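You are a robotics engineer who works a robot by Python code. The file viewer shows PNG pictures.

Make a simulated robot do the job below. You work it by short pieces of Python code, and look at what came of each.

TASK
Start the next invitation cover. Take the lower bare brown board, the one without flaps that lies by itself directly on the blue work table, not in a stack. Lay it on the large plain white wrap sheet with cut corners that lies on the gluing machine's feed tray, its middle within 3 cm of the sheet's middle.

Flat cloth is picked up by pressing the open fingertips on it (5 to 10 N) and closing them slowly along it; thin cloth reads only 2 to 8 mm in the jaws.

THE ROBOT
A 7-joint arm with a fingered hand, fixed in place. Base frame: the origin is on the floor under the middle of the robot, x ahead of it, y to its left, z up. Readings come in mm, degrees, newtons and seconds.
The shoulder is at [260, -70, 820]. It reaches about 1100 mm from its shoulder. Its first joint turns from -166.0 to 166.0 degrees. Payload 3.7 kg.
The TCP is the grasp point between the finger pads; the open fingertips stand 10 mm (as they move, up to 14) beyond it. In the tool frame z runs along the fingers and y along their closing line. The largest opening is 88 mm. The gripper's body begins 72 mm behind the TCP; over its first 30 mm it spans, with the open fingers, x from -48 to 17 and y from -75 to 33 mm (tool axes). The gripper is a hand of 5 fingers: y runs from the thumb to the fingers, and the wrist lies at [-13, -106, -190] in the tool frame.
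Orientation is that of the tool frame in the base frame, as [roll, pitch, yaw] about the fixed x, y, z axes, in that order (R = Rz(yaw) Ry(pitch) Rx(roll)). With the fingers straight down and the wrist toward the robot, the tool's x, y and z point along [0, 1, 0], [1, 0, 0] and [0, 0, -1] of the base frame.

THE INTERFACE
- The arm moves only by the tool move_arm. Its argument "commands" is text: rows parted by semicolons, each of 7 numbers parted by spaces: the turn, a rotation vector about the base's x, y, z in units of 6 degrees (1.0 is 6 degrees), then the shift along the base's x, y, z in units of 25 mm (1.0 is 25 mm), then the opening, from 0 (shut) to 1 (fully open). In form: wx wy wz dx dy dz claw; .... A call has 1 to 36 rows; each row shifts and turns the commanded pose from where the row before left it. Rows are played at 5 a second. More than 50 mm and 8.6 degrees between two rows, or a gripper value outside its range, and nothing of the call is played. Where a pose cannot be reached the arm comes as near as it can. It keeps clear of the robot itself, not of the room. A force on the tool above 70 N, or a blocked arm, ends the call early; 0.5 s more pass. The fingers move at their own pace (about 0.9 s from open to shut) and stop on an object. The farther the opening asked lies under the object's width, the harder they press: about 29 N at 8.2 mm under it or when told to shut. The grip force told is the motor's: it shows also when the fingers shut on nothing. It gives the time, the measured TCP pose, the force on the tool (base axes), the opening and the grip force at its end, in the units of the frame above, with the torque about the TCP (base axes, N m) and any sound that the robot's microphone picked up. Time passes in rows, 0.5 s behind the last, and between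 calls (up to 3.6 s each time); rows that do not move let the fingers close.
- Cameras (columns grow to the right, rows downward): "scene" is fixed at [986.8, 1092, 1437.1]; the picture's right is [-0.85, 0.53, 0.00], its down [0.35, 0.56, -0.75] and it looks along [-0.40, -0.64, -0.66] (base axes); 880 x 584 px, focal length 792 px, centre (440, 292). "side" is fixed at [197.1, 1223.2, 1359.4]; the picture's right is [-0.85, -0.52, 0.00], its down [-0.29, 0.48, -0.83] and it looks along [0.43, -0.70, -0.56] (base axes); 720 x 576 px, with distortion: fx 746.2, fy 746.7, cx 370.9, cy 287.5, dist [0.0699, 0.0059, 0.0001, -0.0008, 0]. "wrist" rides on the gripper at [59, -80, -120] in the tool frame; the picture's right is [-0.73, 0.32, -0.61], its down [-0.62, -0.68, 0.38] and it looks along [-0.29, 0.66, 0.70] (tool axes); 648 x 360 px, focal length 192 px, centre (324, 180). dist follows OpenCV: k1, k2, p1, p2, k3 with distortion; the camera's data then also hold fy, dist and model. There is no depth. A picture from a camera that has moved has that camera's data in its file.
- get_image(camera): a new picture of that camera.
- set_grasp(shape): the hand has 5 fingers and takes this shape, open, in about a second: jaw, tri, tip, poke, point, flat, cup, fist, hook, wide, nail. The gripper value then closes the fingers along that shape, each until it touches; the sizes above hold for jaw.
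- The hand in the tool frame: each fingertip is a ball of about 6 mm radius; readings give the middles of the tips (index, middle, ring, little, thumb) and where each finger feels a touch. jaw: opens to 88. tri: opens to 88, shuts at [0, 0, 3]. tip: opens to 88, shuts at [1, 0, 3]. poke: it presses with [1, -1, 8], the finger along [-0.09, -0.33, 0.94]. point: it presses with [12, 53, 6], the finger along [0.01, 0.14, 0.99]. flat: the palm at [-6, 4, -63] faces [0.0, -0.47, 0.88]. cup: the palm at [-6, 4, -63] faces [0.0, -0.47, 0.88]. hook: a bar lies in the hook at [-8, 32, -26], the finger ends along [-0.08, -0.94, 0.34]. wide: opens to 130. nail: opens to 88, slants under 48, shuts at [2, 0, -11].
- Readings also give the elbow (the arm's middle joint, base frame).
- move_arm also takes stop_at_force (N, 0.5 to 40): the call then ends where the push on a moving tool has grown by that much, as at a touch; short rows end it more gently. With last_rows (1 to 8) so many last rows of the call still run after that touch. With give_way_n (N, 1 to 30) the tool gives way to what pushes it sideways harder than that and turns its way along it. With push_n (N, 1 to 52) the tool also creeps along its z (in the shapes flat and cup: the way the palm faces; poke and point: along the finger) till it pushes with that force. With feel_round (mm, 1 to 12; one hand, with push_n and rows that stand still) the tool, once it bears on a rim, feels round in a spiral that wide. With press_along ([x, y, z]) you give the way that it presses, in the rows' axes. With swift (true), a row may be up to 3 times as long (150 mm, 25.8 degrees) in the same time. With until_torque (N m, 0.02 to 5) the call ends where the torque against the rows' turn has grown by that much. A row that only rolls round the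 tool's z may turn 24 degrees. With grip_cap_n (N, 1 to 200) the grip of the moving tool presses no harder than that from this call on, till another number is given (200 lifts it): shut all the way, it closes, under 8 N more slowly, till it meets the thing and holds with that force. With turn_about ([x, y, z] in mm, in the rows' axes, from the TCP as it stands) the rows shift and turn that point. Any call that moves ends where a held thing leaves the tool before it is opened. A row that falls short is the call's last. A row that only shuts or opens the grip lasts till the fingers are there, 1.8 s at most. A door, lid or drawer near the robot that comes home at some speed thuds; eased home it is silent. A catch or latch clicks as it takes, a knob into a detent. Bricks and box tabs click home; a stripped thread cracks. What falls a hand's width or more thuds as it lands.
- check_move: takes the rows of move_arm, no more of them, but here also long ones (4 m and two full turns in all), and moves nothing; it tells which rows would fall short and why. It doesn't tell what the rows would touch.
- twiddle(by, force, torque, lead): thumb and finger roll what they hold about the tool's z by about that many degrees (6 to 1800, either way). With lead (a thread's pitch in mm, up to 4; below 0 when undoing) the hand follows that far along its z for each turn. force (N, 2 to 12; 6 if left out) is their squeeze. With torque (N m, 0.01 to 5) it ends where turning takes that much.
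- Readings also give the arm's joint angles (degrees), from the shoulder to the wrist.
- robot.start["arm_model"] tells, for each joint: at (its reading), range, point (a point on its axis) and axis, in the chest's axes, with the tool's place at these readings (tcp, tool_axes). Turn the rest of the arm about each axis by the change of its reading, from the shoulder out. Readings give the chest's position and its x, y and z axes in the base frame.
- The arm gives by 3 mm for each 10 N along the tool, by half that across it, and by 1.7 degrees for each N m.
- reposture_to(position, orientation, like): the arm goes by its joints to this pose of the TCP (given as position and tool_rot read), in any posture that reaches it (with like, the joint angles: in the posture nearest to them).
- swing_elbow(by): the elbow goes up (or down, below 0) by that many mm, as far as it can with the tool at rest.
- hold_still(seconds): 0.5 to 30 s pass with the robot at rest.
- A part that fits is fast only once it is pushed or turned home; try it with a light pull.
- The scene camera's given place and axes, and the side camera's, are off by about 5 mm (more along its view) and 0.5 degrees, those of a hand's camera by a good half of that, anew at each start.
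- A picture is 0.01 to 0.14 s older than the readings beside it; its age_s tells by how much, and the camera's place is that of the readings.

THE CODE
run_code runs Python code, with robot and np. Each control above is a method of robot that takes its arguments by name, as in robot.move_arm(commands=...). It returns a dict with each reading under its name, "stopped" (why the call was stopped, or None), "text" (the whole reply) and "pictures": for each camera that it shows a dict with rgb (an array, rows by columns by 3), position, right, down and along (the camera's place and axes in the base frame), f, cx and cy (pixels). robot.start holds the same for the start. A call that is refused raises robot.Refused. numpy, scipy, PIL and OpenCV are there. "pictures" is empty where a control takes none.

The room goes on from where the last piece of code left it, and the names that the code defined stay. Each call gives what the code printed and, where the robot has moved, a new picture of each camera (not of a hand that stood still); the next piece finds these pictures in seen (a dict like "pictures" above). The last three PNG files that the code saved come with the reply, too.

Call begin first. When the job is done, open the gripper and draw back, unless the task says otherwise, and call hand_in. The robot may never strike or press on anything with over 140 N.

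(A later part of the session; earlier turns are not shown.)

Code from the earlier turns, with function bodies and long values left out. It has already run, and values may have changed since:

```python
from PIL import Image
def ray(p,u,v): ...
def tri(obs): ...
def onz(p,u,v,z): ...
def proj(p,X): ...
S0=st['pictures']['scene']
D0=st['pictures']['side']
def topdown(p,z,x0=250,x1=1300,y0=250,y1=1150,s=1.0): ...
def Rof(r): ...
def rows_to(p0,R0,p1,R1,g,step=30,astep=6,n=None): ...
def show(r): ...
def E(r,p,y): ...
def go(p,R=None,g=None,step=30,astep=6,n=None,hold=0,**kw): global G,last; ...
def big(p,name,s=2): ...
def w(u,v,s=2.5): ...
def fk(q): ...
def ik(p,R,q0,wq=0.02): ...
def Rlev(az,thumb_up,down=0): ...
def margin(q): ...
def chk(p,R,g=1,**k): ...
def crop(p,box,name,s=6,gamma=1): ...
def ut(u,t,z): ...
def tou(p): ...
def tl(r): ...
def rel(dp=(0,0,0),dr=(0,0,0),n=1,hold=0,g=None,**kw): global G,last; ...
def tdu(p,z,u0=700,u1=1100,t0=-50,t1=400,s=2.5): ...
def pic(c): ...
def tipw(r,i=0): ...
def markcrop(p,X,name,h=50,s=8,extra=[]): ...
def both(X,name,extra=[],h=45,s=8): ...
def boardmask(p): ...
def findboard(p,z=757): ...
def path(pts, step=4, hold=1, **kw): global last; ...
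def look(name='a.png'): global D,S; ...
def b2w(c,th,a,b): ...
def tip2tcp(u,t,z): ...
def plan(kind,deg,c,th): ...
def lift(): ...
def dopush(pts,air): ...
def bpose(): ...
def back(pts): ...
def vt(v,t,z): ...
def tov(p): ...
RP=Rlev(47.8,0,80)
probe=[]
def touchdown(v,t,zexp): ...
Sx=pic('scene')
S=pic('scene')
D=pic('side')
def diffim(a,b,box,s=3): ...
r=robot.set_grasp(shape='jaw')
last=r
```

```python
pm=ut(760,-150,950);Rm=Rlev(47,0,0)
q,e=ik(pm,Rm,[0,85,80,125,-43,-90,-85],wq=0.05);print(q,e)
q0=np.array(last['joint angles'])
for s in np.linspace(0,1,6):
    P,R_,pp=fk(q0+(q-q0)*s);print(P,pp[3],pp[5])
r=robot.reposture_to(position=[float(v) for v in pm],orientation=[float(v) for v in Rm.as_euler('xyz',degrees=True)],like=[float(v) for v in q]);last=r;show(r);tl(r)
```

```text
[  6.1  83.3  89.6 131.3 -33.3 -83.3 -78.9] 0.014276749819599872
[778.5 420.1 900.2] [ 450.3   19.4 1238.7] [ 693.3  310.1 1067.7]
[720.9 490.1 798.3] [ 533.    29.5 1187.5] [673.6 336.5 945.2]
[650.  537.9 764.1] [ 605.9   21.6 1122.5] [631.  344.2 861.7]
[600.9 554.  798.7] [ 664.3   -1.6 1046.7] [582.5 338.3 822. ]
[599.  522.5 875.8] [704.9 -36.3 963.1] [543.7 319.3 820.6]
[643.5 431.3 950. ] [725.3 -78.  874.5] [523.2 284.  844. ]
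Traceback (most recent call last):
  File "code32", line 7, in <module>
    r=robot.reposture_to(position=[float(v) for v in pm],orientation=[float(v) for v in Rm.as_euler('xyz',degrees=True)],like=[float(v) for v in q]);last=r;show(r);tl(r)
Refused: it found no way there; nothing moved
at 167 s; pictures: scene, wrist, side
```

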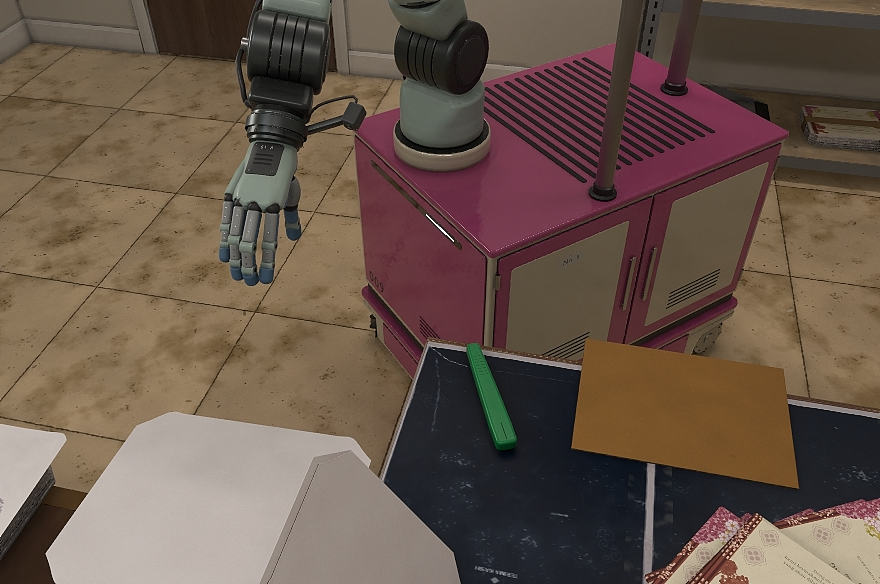

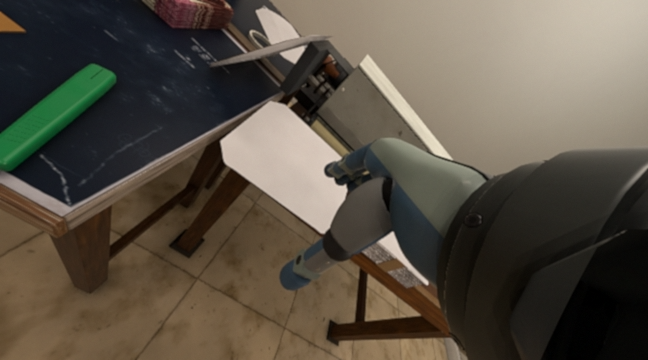

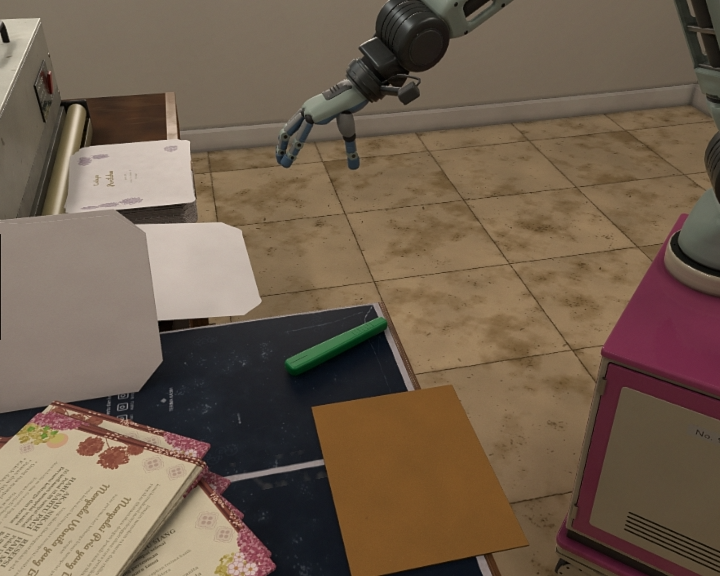

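```python
def repo(p,R,qlike,do=True):
    global last
    q,e=ik(np.array(p,float),R,qlike,wq=0.05);q0=np.array(last['joint angles'])
    Ps=np.array([fk(q0+(q-q0)*s)[0] for s in np.linspace(0,1,7)])
    print('target q',q,round(e,2),'min z',Ps[:,2].min().round(),'mid',Ps[3])
    if do:
        r=robot.reposture_to(position=[float(v) for v in p],orientation=[float(v) for v in R.as_euler('xyz',degrees=True)],like=[float(v) for v in q]);last=r;show(r)
go([770,400,980],Rlev(47,0,80))
repo([770,400,980],Rlev(47,0,50),[-20,22,25,105,-15,-20,0])
repo([750,410,980],Rlev(47,0,30),[-5,45,55,110,-25,-45,-35])
repo([720,420,970],Rlev(47,0,10),[5,70,80,120,-30,-65,-65])
```

```text
{'time': 170.2, 'position': [771.7, 400.0, 981.4], 'tool_rot': [170.3, -0.1, 136.8], 'contact_force': [-0.5, -0.4, 0.1], 'ft_torque': [0.01, -0.02, 0.02], 'width': 81.7, 'grip_force': 0.1, 'stopped': None, 'joint angles': [-10.7, 17.3, 37.2, 96.5, -17.8, 23.2, 8.7], 'elbow': [422.3, -12.1, 1256.6]}
target q [-18.4  12.5  24.  114.8  -9.7 -23.1   2.9] 0.01 min z 974.0 mid [771.4 412.  974. ]
{'time': 172.1, 'position': [769.7, 399.7, 980.1], 'tool_rot': [139.9, -0.1, 136.8], 'contact_force': [0.0, 0.7, -0.5], 'ft_torque': [0.02, 0.0, 0.0], 'width': 81.7, 'grip_force': 0.0, 'stopped': None, 'joint angles': [-17.7, 12.4, 24.9, 114.8, -9.5, -23.0, 2.7], 'elbow': [388.2, -10.0, 1268.4]}
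target q [  8.5  25.9  61.1 122.7   0.1 -53.6 -22.7] 0.03 min z 961.0 mid [756.3 420.7 960.7]
{'time': 174.4, 'position': [749.6, 412.1, 980.7], 'tool_rot': [120.1, 0.2, 137.0], 'contact_force': [0.6, -0.6, -0.7], 'ft_torque': [0.01, 0.02, -0.01], 'width': 81.7, 'grip_force': 0.1, 'stopped': None, 'joint angles': [6.9, 24.4, 58.7, 122.7, -0.5, -53.3, -20.8], 'elbow': [477.0, -60.6, 1236.1]}
target q [ 13.5  69.1  88.1 126.4 -17.8 -73.9 -64.9] 0.01 min z 942.0 mid [716.8 445.5 941.5]
Traceback (most recent call last):
  File "code33", line 12, in <module>
    repo([720,420,970],Rlev(47,0,10),[5,70,80,120,-30,-65,-65])
    ~~~~^^^^^^^^^^^^^^^^^^^^^^^^^^^^^^^^^^^^^^^^^^^^^^^^^^^^^^^
  File "code33", line 8, in repo
    r=robot.reposture_to(position=[float(v) for v in p],orientation=[float(v) for v in R.as_euler('xyz',degrees=True)],like=[float(v) for v in q]);last=r;show(r)
Refused: it found no way there; nothing moved
at 175 s; pictures: scene, wrist, side
```

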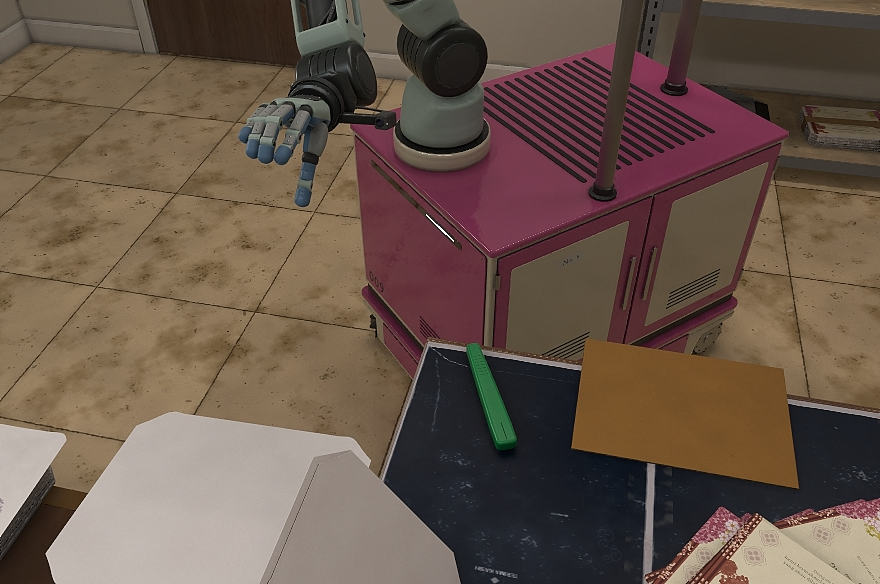

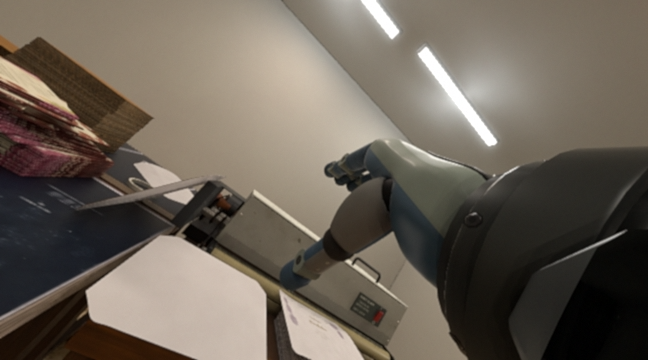

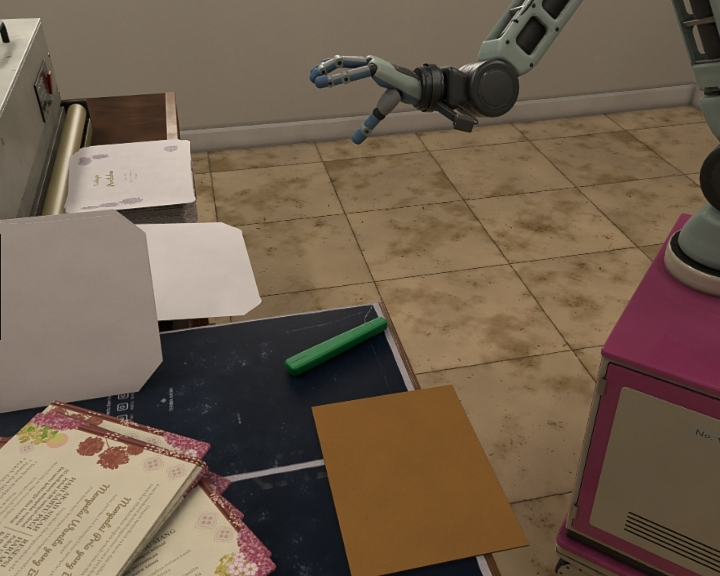

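```python
def chkpath(wps,g=0.4,step=60,astep=10):
    rows=[];p,R=last['position'],Rof(last)
    for P,RR in wps:
        rows+=rows_to(p,R,P,RR,g,step,astep);p,R=P,RR;print('wp ends row',len(rows),end='; ')
    t=robot.check_move(commands=';'.join(rows))['text'];print('\n',t.split('\n')[0]);return t
R45=Rlev(45,0,0)
chkpath([(ut(740,0,900),R45),(ut(720,209,830),R45),(ut(720,209,751),R45),(ut(772,209,751),R45),(ut(760,209,850),R45),(vt(860,-299,850),Rlev(47.8,0,0)),(vt(932,-299,743),Rlev(47.8,0,-7))])
chkpath([(ut(740,0,900),Rlev(55,0,10)),(ut(720,209,830),Rlev(55,0,5)),(ut(720,209,751),Rlev(55,0,5)),(ut(772,209,751),Rlev(55,0,5)),(ut(760,209,850),Rlev(55,0,0)),(vt(860,-299,850),Rlev(57.8,0,0)),(vt(932,-299,743),Rlev(57.8,0,-7))])
```

```text
wp ends row 5; wp ends row 9; wp ends row 11; wp ends row 12; wp ends row 14; wp ends row 22; wp ends row 25; 
 every row is in reach
wp ends row 5; wp ends row 9; wp ends row 11; wp ends row 12; wp ends row 14; wp ends row 22; wp ends row 25; 
 every row is in reach
at 177 s; pictures: scene, wrist, side
```

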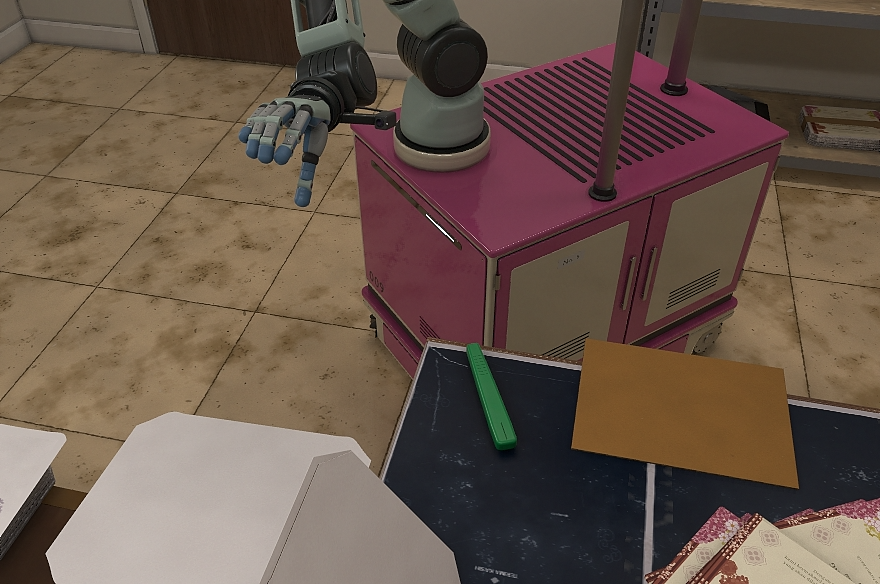

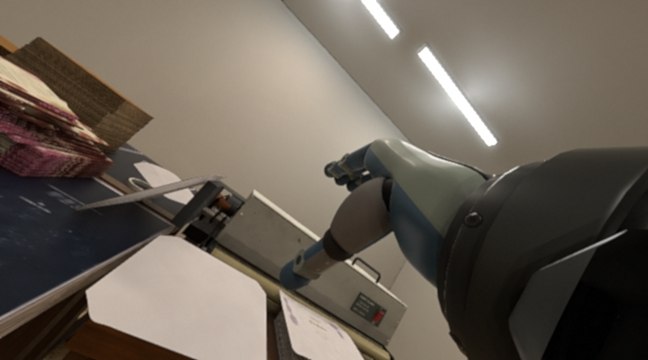

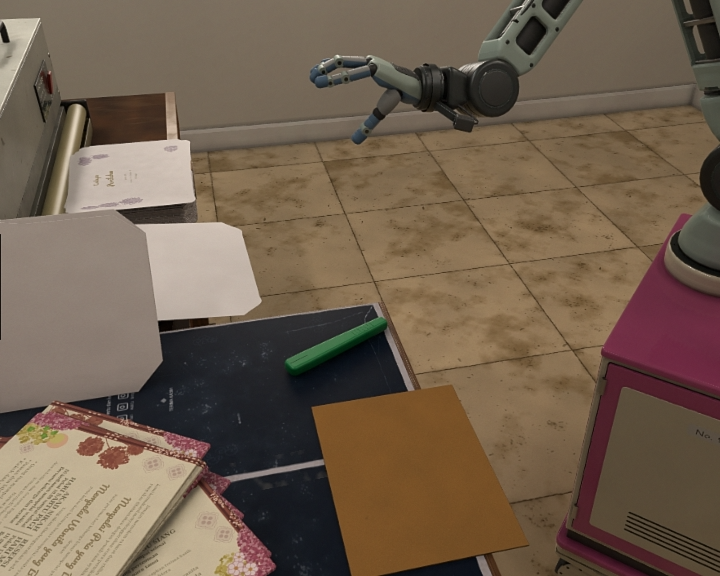

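```python
r=go(ut(750,20,940),Rlev(45,0,10),g=0.5,step=25,astep=3);tl(r)
r=go(ut(720,209,850),Rlev(45,0,0),g=0.5,step=20,astep=3,hold=1);tl(r)
r=rel(g=0.0,n=1,hold=3);tl(r)
S=pic('scene');D=pic('side');both(np.array(last['position']),'a.png',h=70,s=5)
```

```text
{'time': 181.4, 'position': [517.9, 541.4, 939.0], 'tool_rot': [99.9, -0.1, 135.1], 'contact_force': [0.1, 0.5, 0.2], 'ft_torque': [0.04, -0.01, 0.0], 'width': 43.5, 'grip_force': 0.0, 'stopped': None, 'joint angles': [-31.4, 40.2, 54.9, 126.1, 10.5, -103.1, -41.6], 'elbow': [515.0, 125.1, 1160.0]}
   fingertips: [[5.2, 27.7, 3.0], [-8.8, 27.6, 2.0], [-22.9, 28.3, 0.2], [-36.2, 29.1, -9.9], [0.3, -28.7, 1.5]]
   joints allow a turn about the tool's z of: [300.0, -350.0]
{'time': 184.9, 'position': [363.1, 656.1, 850.6], 'tool_rot': [90.0, -0.2, 135.0], 'contact_force': [0.6, 0.4, -0.3], 'ft_torque': [0.0, 0.0, 0.02], 'width': 43.7, 'grip_force': 0.2, 'stopped': None, 'joint angles': [-78.1, 49.4, 18.8, 107.6, 26.8, -115.3, -29.8], 'elbow': [325.3, 304.5, 1092.5]}
   fingertips: [[5.2, 27.7, 3.0], [-8.8, 27.6, 2.0], [-22.9, 28.3, 0.2], [-36.2, 29.1, -9.9], [0.3, -28.7, 1.5]]
   joints allow a turn about the tool's z of: [290.0, -110.0]
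{'time': 187.7, 'position': [363.1, 656.1, 850.6], 'tool_rot': [90.0, -0.2, 134.8], 'contact_force': [0.1, 0.2, 0.0], 'ft_torque': [-0.02, -0.02, -0.01], 'width': 0.0, 'grip_force': 29.0, 'stopped': None, 'joint angles': [-78.1, 49.4, 18.8, 107.6, 26.8, -115.3, -29.8], 'elbow': [325.3, 304.5, 1092.5]}
   mean force: [0.14, 0.01, 0.04]
   fingertips: [[5.1, -0.1, 2.9], [-7.8, 0.6, 3.3], [-23.4, 3.0, 0.1], [-35.0, 4.4, -9.1], [-0.8, 1.6, -0.1]]
   joints allow a turn about the tool's z of: [290.0, -110.0]
   mean force: [0.14, 0.01, 0.04]
   fingertips: [[5.1, -0.1, 2.9], [-7.8, 0.6, 3.3], [-23.4, 3.0, 0.1], [-35.0, 4.4, -9.1], [-0.8, 1.6, -0.1]]
   joints allow a turn about the tool's z of: [290.0, -110.0]
at 188 s; pictures: scene, wrist, side, a.png
```

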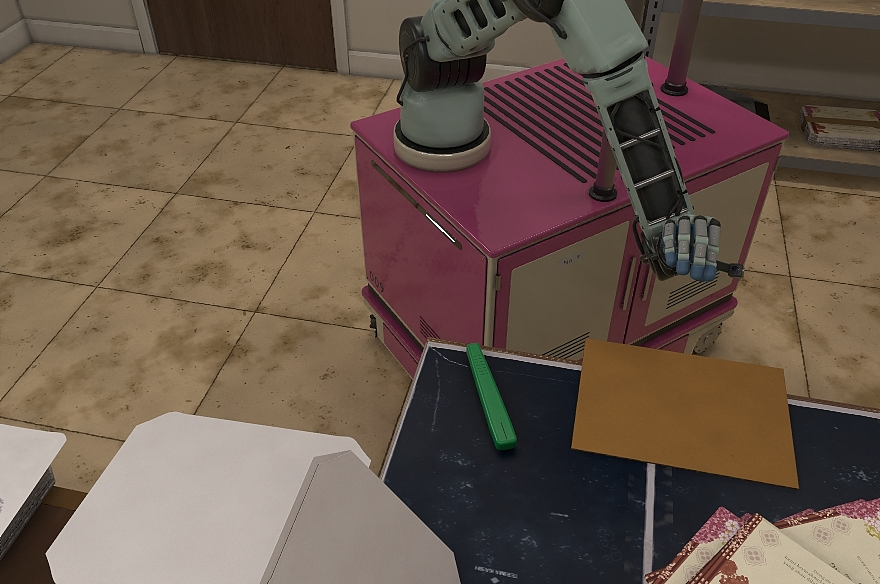

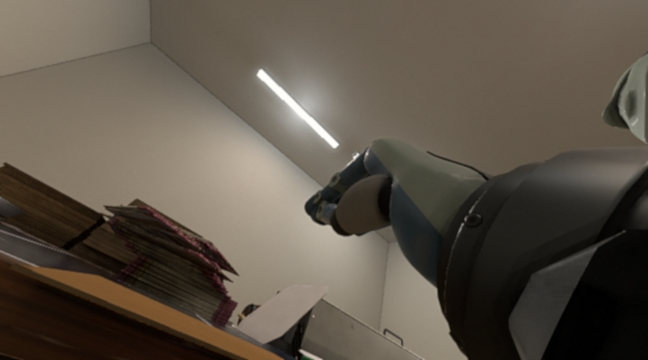

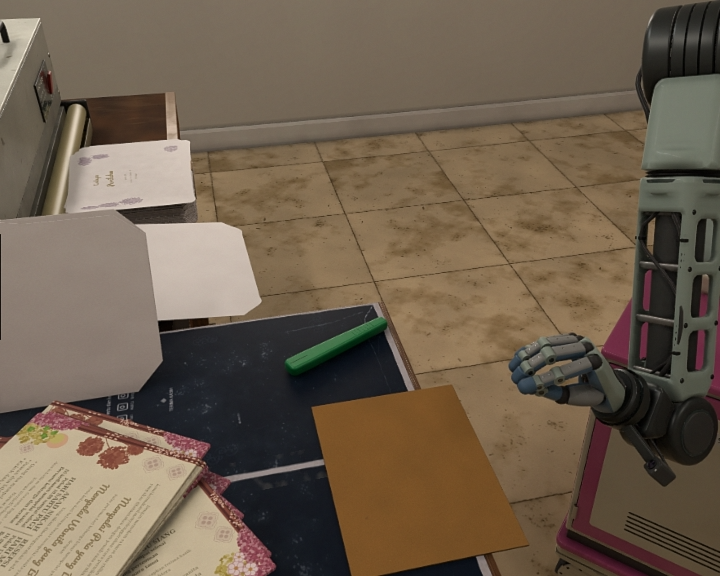

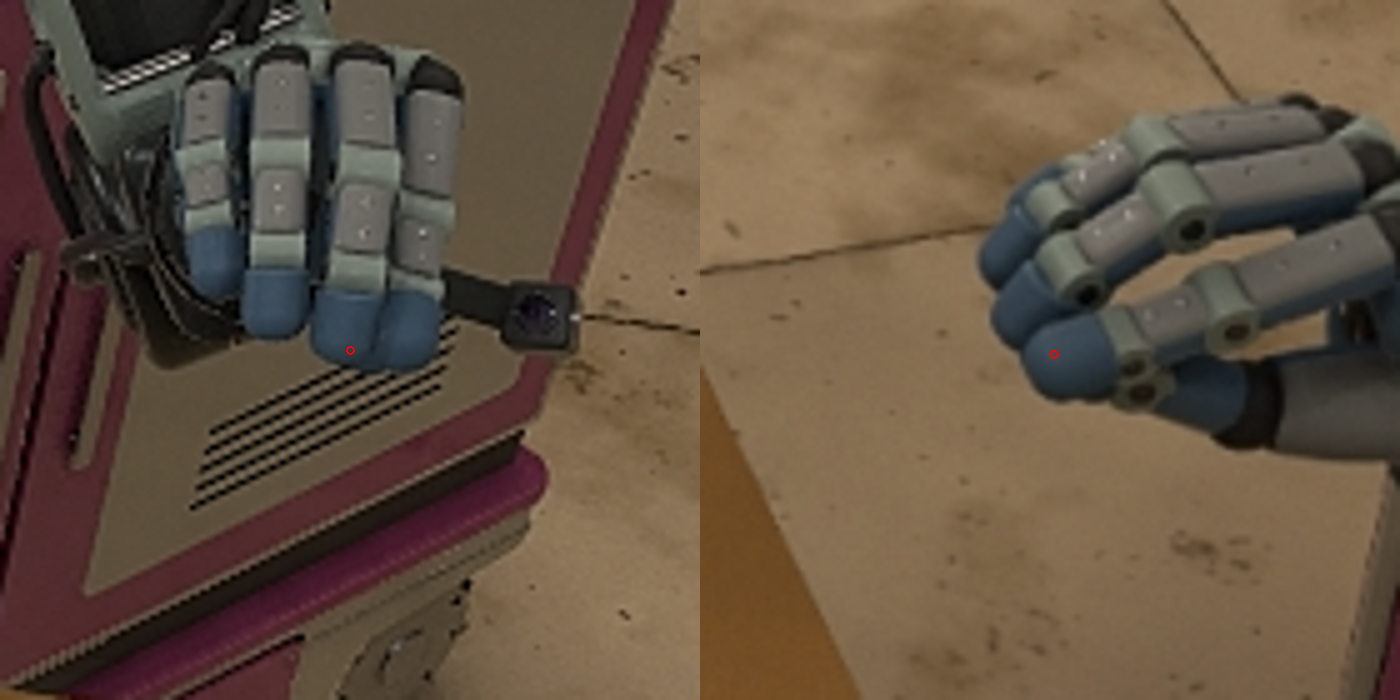

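```python
RG=Rlev(50,0,0)
r=rel(g=0.4,n=1,hold=2)
r=go(ut(720,199,751),RG,step=12,hold=3);tl(r)
S=pic('scene');D=pic('side');W=pic('wrist');big(W,'a.png',2.5);both(np.array(last['position']),'b.png',h=70,s=5)
print(findboard(S))
```

```text
{'time': 189.5, 'position': [363.1, 656.1, 850.6], 'tool_rot': [90.0, -0.2, 135.0], 'contact_force': [0.6, -0.3, -0.2], 'ft_torque': [0.01, -0.02, -0.01], 'width': 35.5, 'grip_force': 0.1, 'stopped': None, 'joint angles': [-78.1, 49.4, 18.8, 107.6, 26.8, -115.3, -29.8], 'elbow': [325.3, 304.5, 1092.5]}
   mean force: [-0.05, 0.0, 0.01]
   fingertips: [[4.9, 23.0, 2.9], [-8.4, 24.2, 3.4], [-23.5, 23.5, 0.0], [-35.1, 24.9, -9.6], [0.0, -24.6, 2.0]]
   joints allow a turn about the tool's z of: [290.0, -110.0]
{'time': 191.9, 'position': [365.4, 650.4, 749.5], 'tool_rot': [89.9, -0.1, 139.9], 'contact_force': [0.3, 0.4, 0.4], 'ft_torque': [0.03, 0.02, 0.0], 'width': 35.5, 'grip_force': 0.1, 'stopped': None, 'joint angles': [-90.2, 57.8, 0.7, 106.8, 34.5, -115.3, -11.4], 'elbow': [257.6, 347.2, 1031.9]}
   mean force: [0.07, -0.08, -0.21]
   fingertips: [[4.9, 23.0, 2.9], [-8.4, 24.2, 3.4], [-23.5, 23.5, 0.0], [-35.1, 24.9, -9.6], [0.0, -24.6, 2.0]]
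   joints allow a turn about the tool's z of: [280.0, -70.0]
[837.4 208.5 230.2 170.  -89.9]
at 192 s; pictures: scene, wrist, side, a.png, b.png
```

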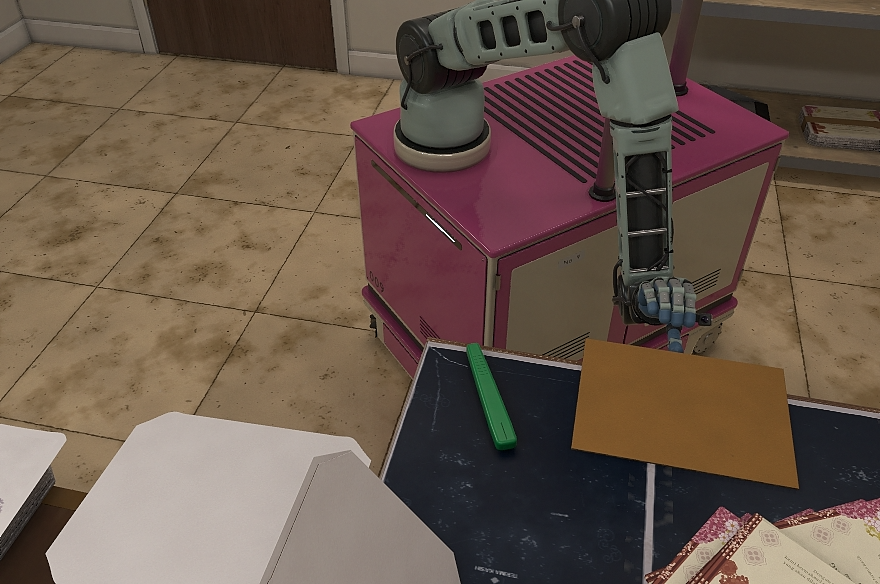

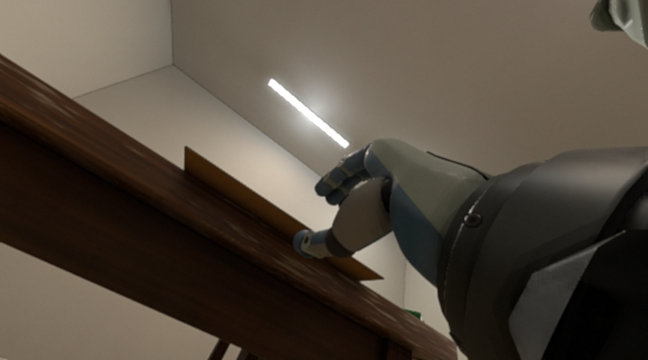

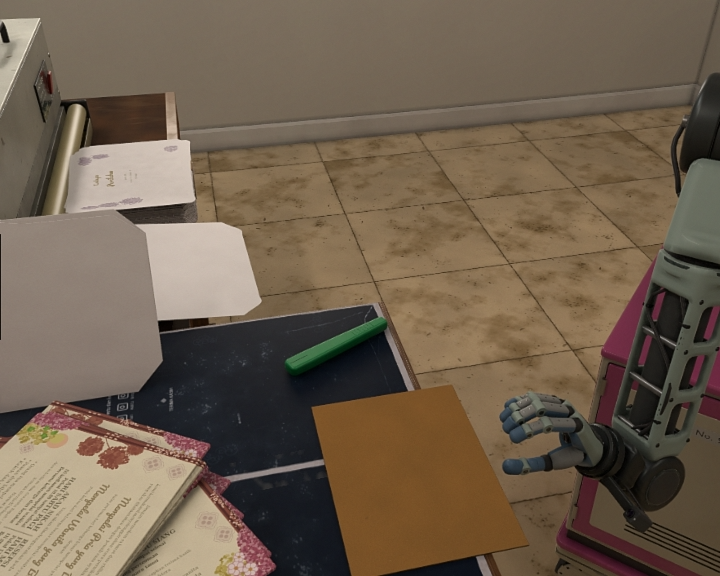

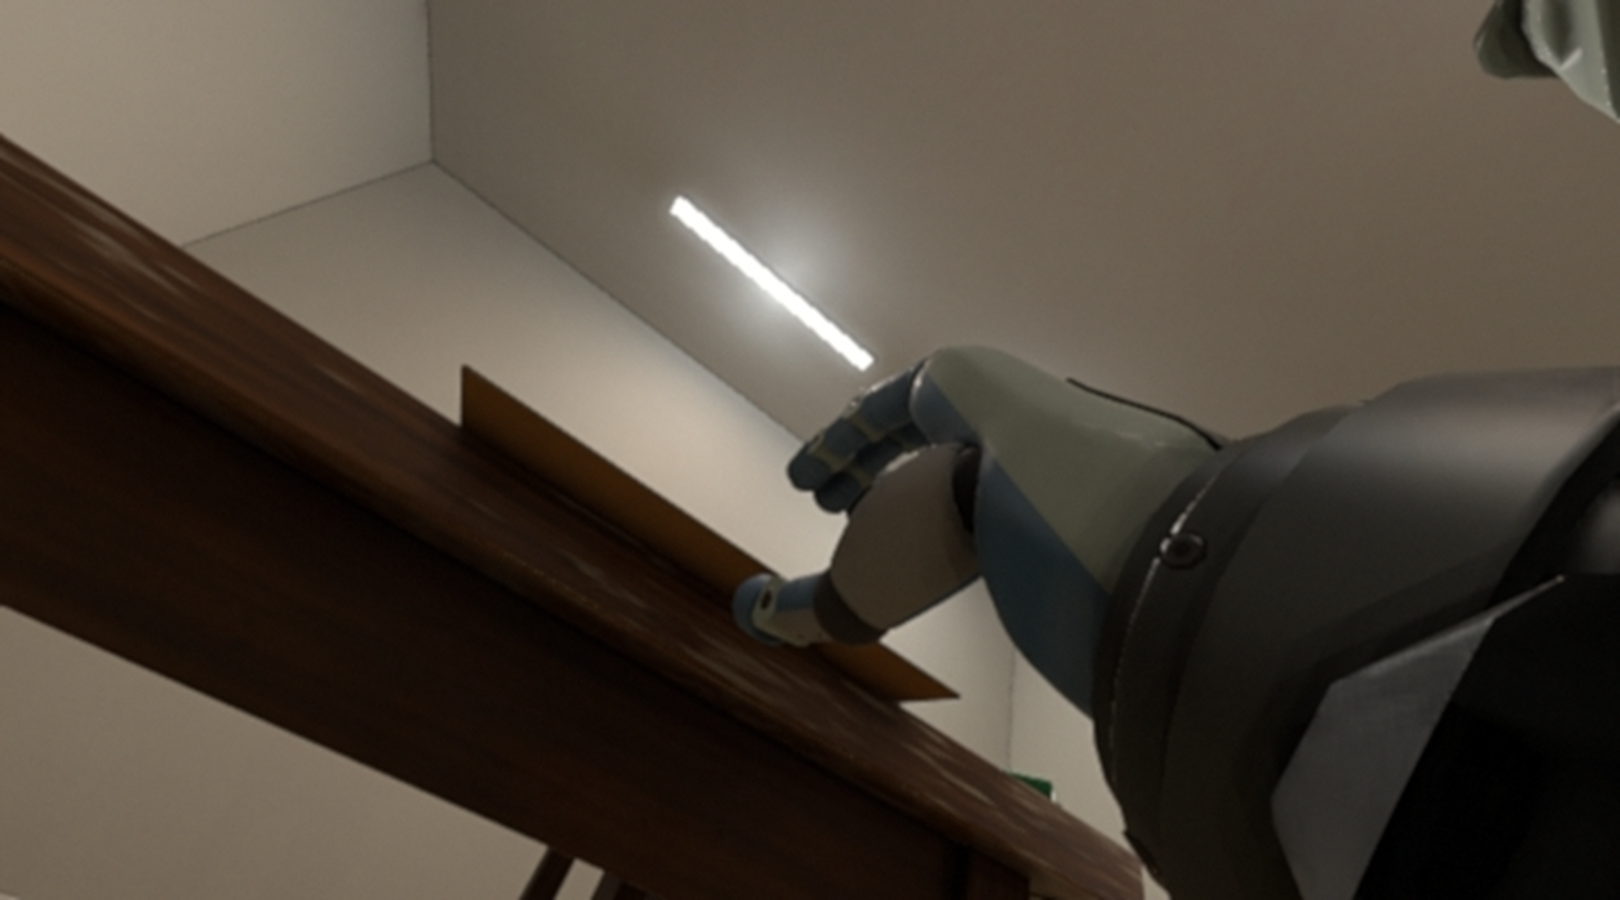

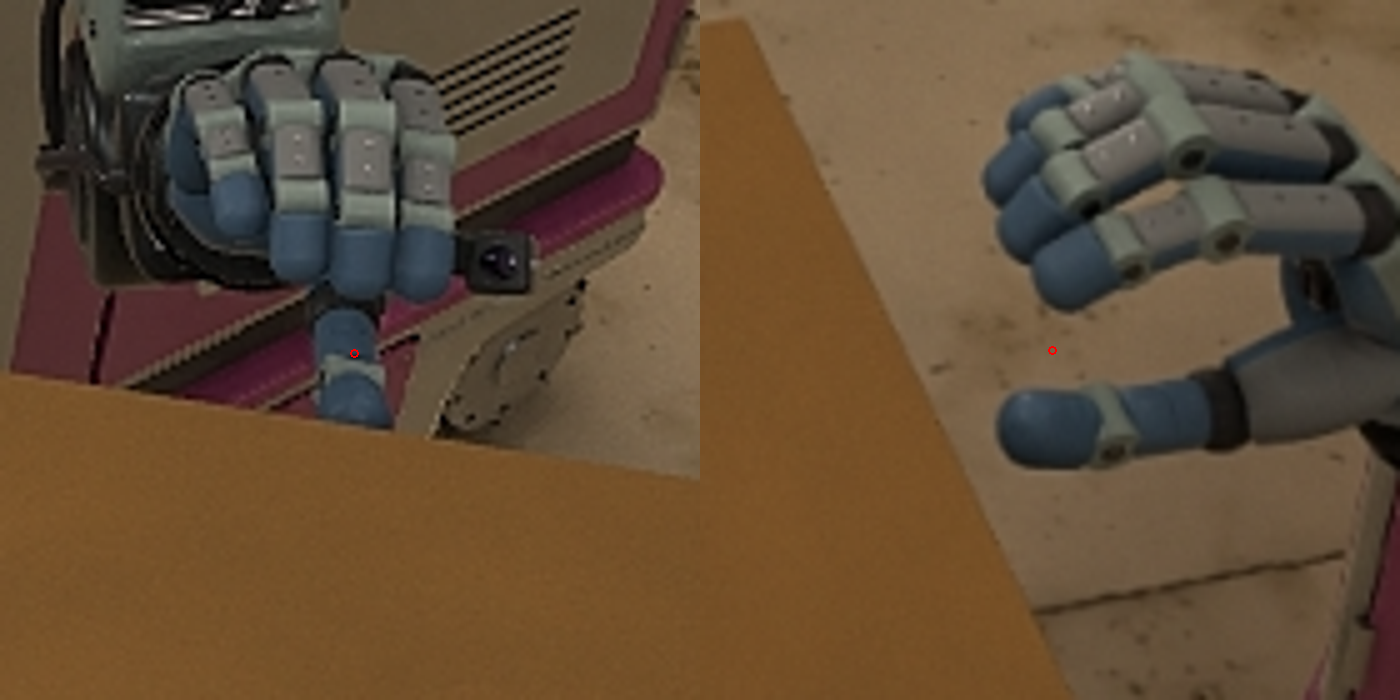

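```python
for uv in [(464,365),(959,696),(461,428),(900,701)]: print(tou(onz(W,uv[0]/2.5,uv[1]/2.5,750)))
r=go(ut(774,203,751),RG,step=5,hold=2,stop_at_force=3);tl(r);print(tou(last['position']))
S=pic('scene');D=pic('side');W=pic('wrist');crop(W,(180,130,420,330),'a.png',5,0.6);both(np.array(last['position']),'b.png',h=70,s=5)
print(findboard(S))
```

```text
[738.5 312.9 750. ]
[739.8 105.4 750. ]
[777.9 313.1 750. ]
[773.9 105.7 750. ]
{'time': 194.9, 'position': [405.7, 691.7, 751.6], 'tool_rot': [90.0, 0.0, 140.1], 'contact_force': [0.6, 0.3, 0.3], 'ft_torque': [-0.03, -0.02, 0.01], 'width': 35.5, 'grip_force': 0.0, 'stopped': None, 'joint angles': [-97.8, 61.0, -14.5, 99.6, 41.1, -103.7, -3.9], 'elbow': [212.1, 351.5, 1008.3]}
   mean force: [0.07, 0.34, 0.17]
   fingertips: [[4.9, 23.0, 2.9], [-8.4, 24.2, 3.4], [-23.5, 23.5, 0.0], [-35.1, 24.9, -9.6], [0.0, -24.6, 2.0]]
   joints allow a turn about the tool's z of: [280.0, -50.0]
[776.  202.2 751.6]
[837.3 208.1 231.1 170.2 -89.9]
at 195 s; pictures: scene, wrist, side, a.png, b.png
```

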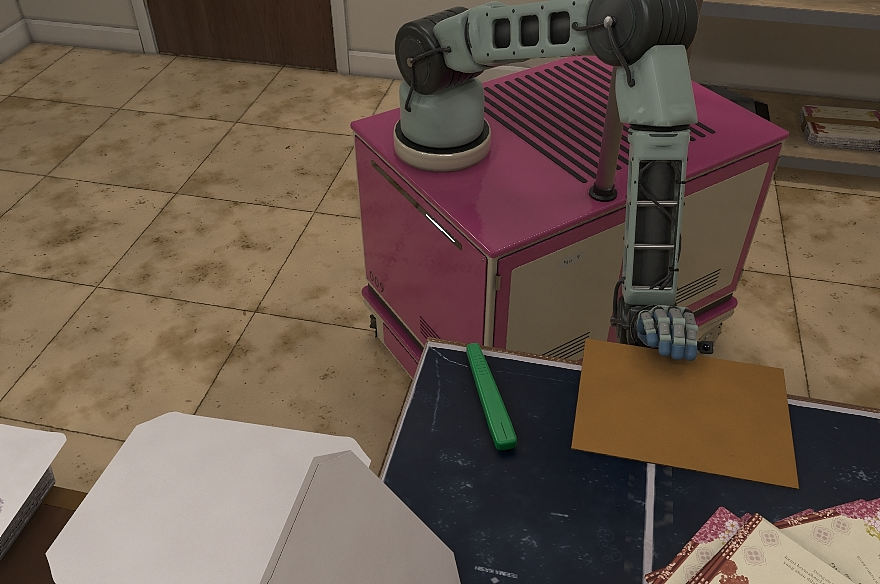

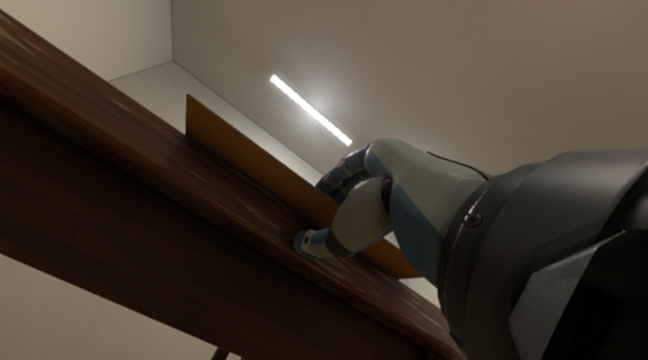

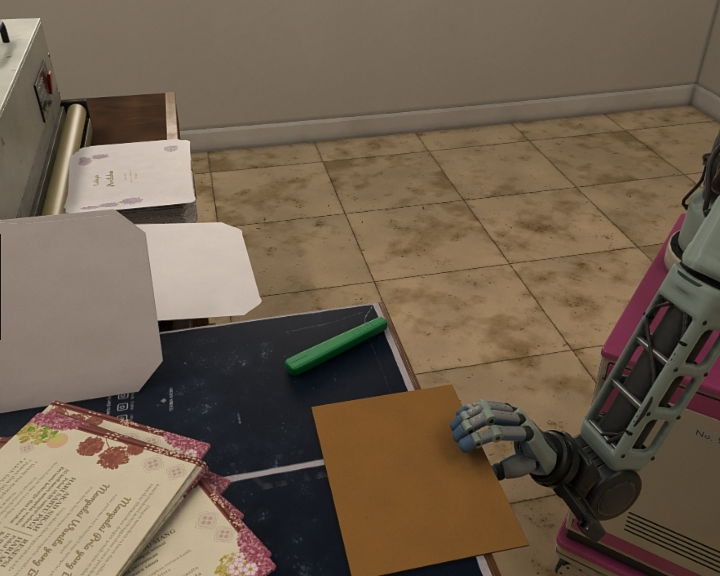

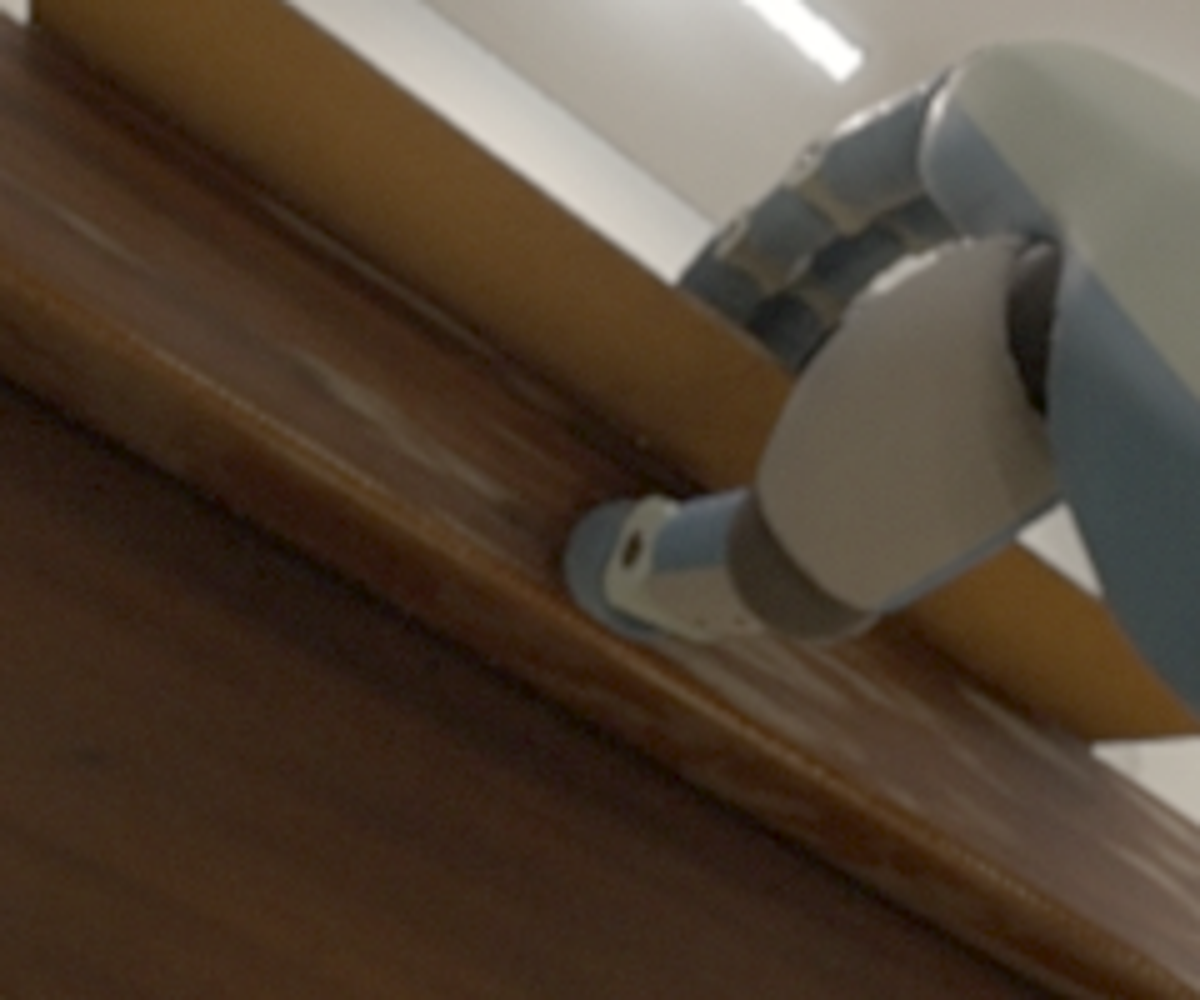

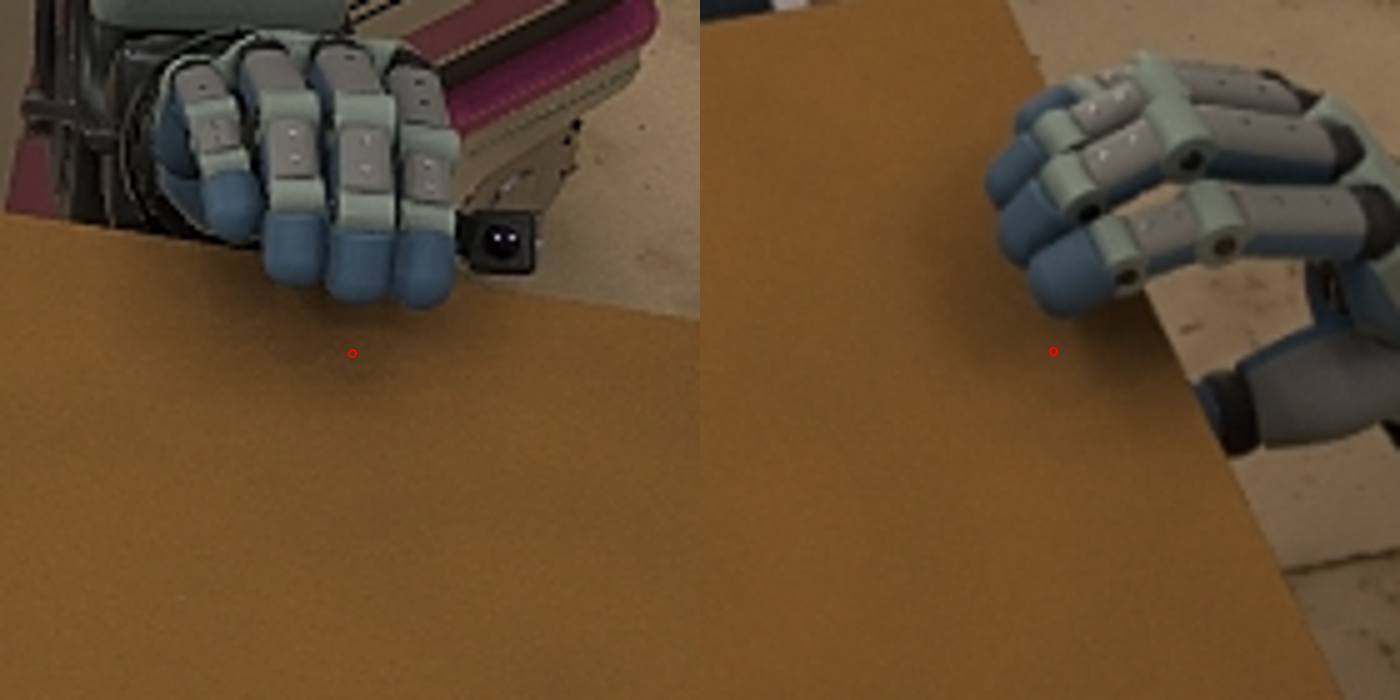

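```python
r=rel(g=0.2,n=1,hold=3);W=pic('wrist');S=pic('scene');D=pic('side')
tips=[tipw(last,i) for i in range(5)]
edge=[ut(755,t,751) for t in (120,150,180,210,240,270,300,321)]+[ut(796,t,750) for t in (150,210,270,321)]
markcrop(W,tips[4],'a.png',h=130,s=4,extra=tips[:4]+edge);both(np.array(last['position']),'b.png',h=50,s=7,extra=tips)
print(findboard(S))
```

```text
{'time': 196.7, 'position': [405.7, 691.6, 751.7], 'tool_rot': [89.9, -0.1, 140.1], 'contact_force': [-0.2, -0.3, -0.2], 'ft_torque': [0.01, -0.02, 0.01], 'width': 18.4, 'grip_force': 0.2, 'stopped': None, 'joint angles': [-97.8, 61.0, -14.5, 99.7, 41.1, -103.7, -3.9], 'elbow': [212.1, 351.5, 1008.3]}
   mean force: [0.02, 0.22, -0.24]
   fingertips: [[5.1, 15.3, 2.9], [-9.1, 14.6, 3.8], [-23.1, 14.4, -0.3], [-35.4, 16.9, -10.1], [0.3, -15.2, 2.5]]
   joints allow a turn about the tool's z of: [280.0, -50.0]
[837.4 208.6 230.3 170.  -89.9]
at 197 s; pictures: scene, wrist, side, a.png, b.png
```

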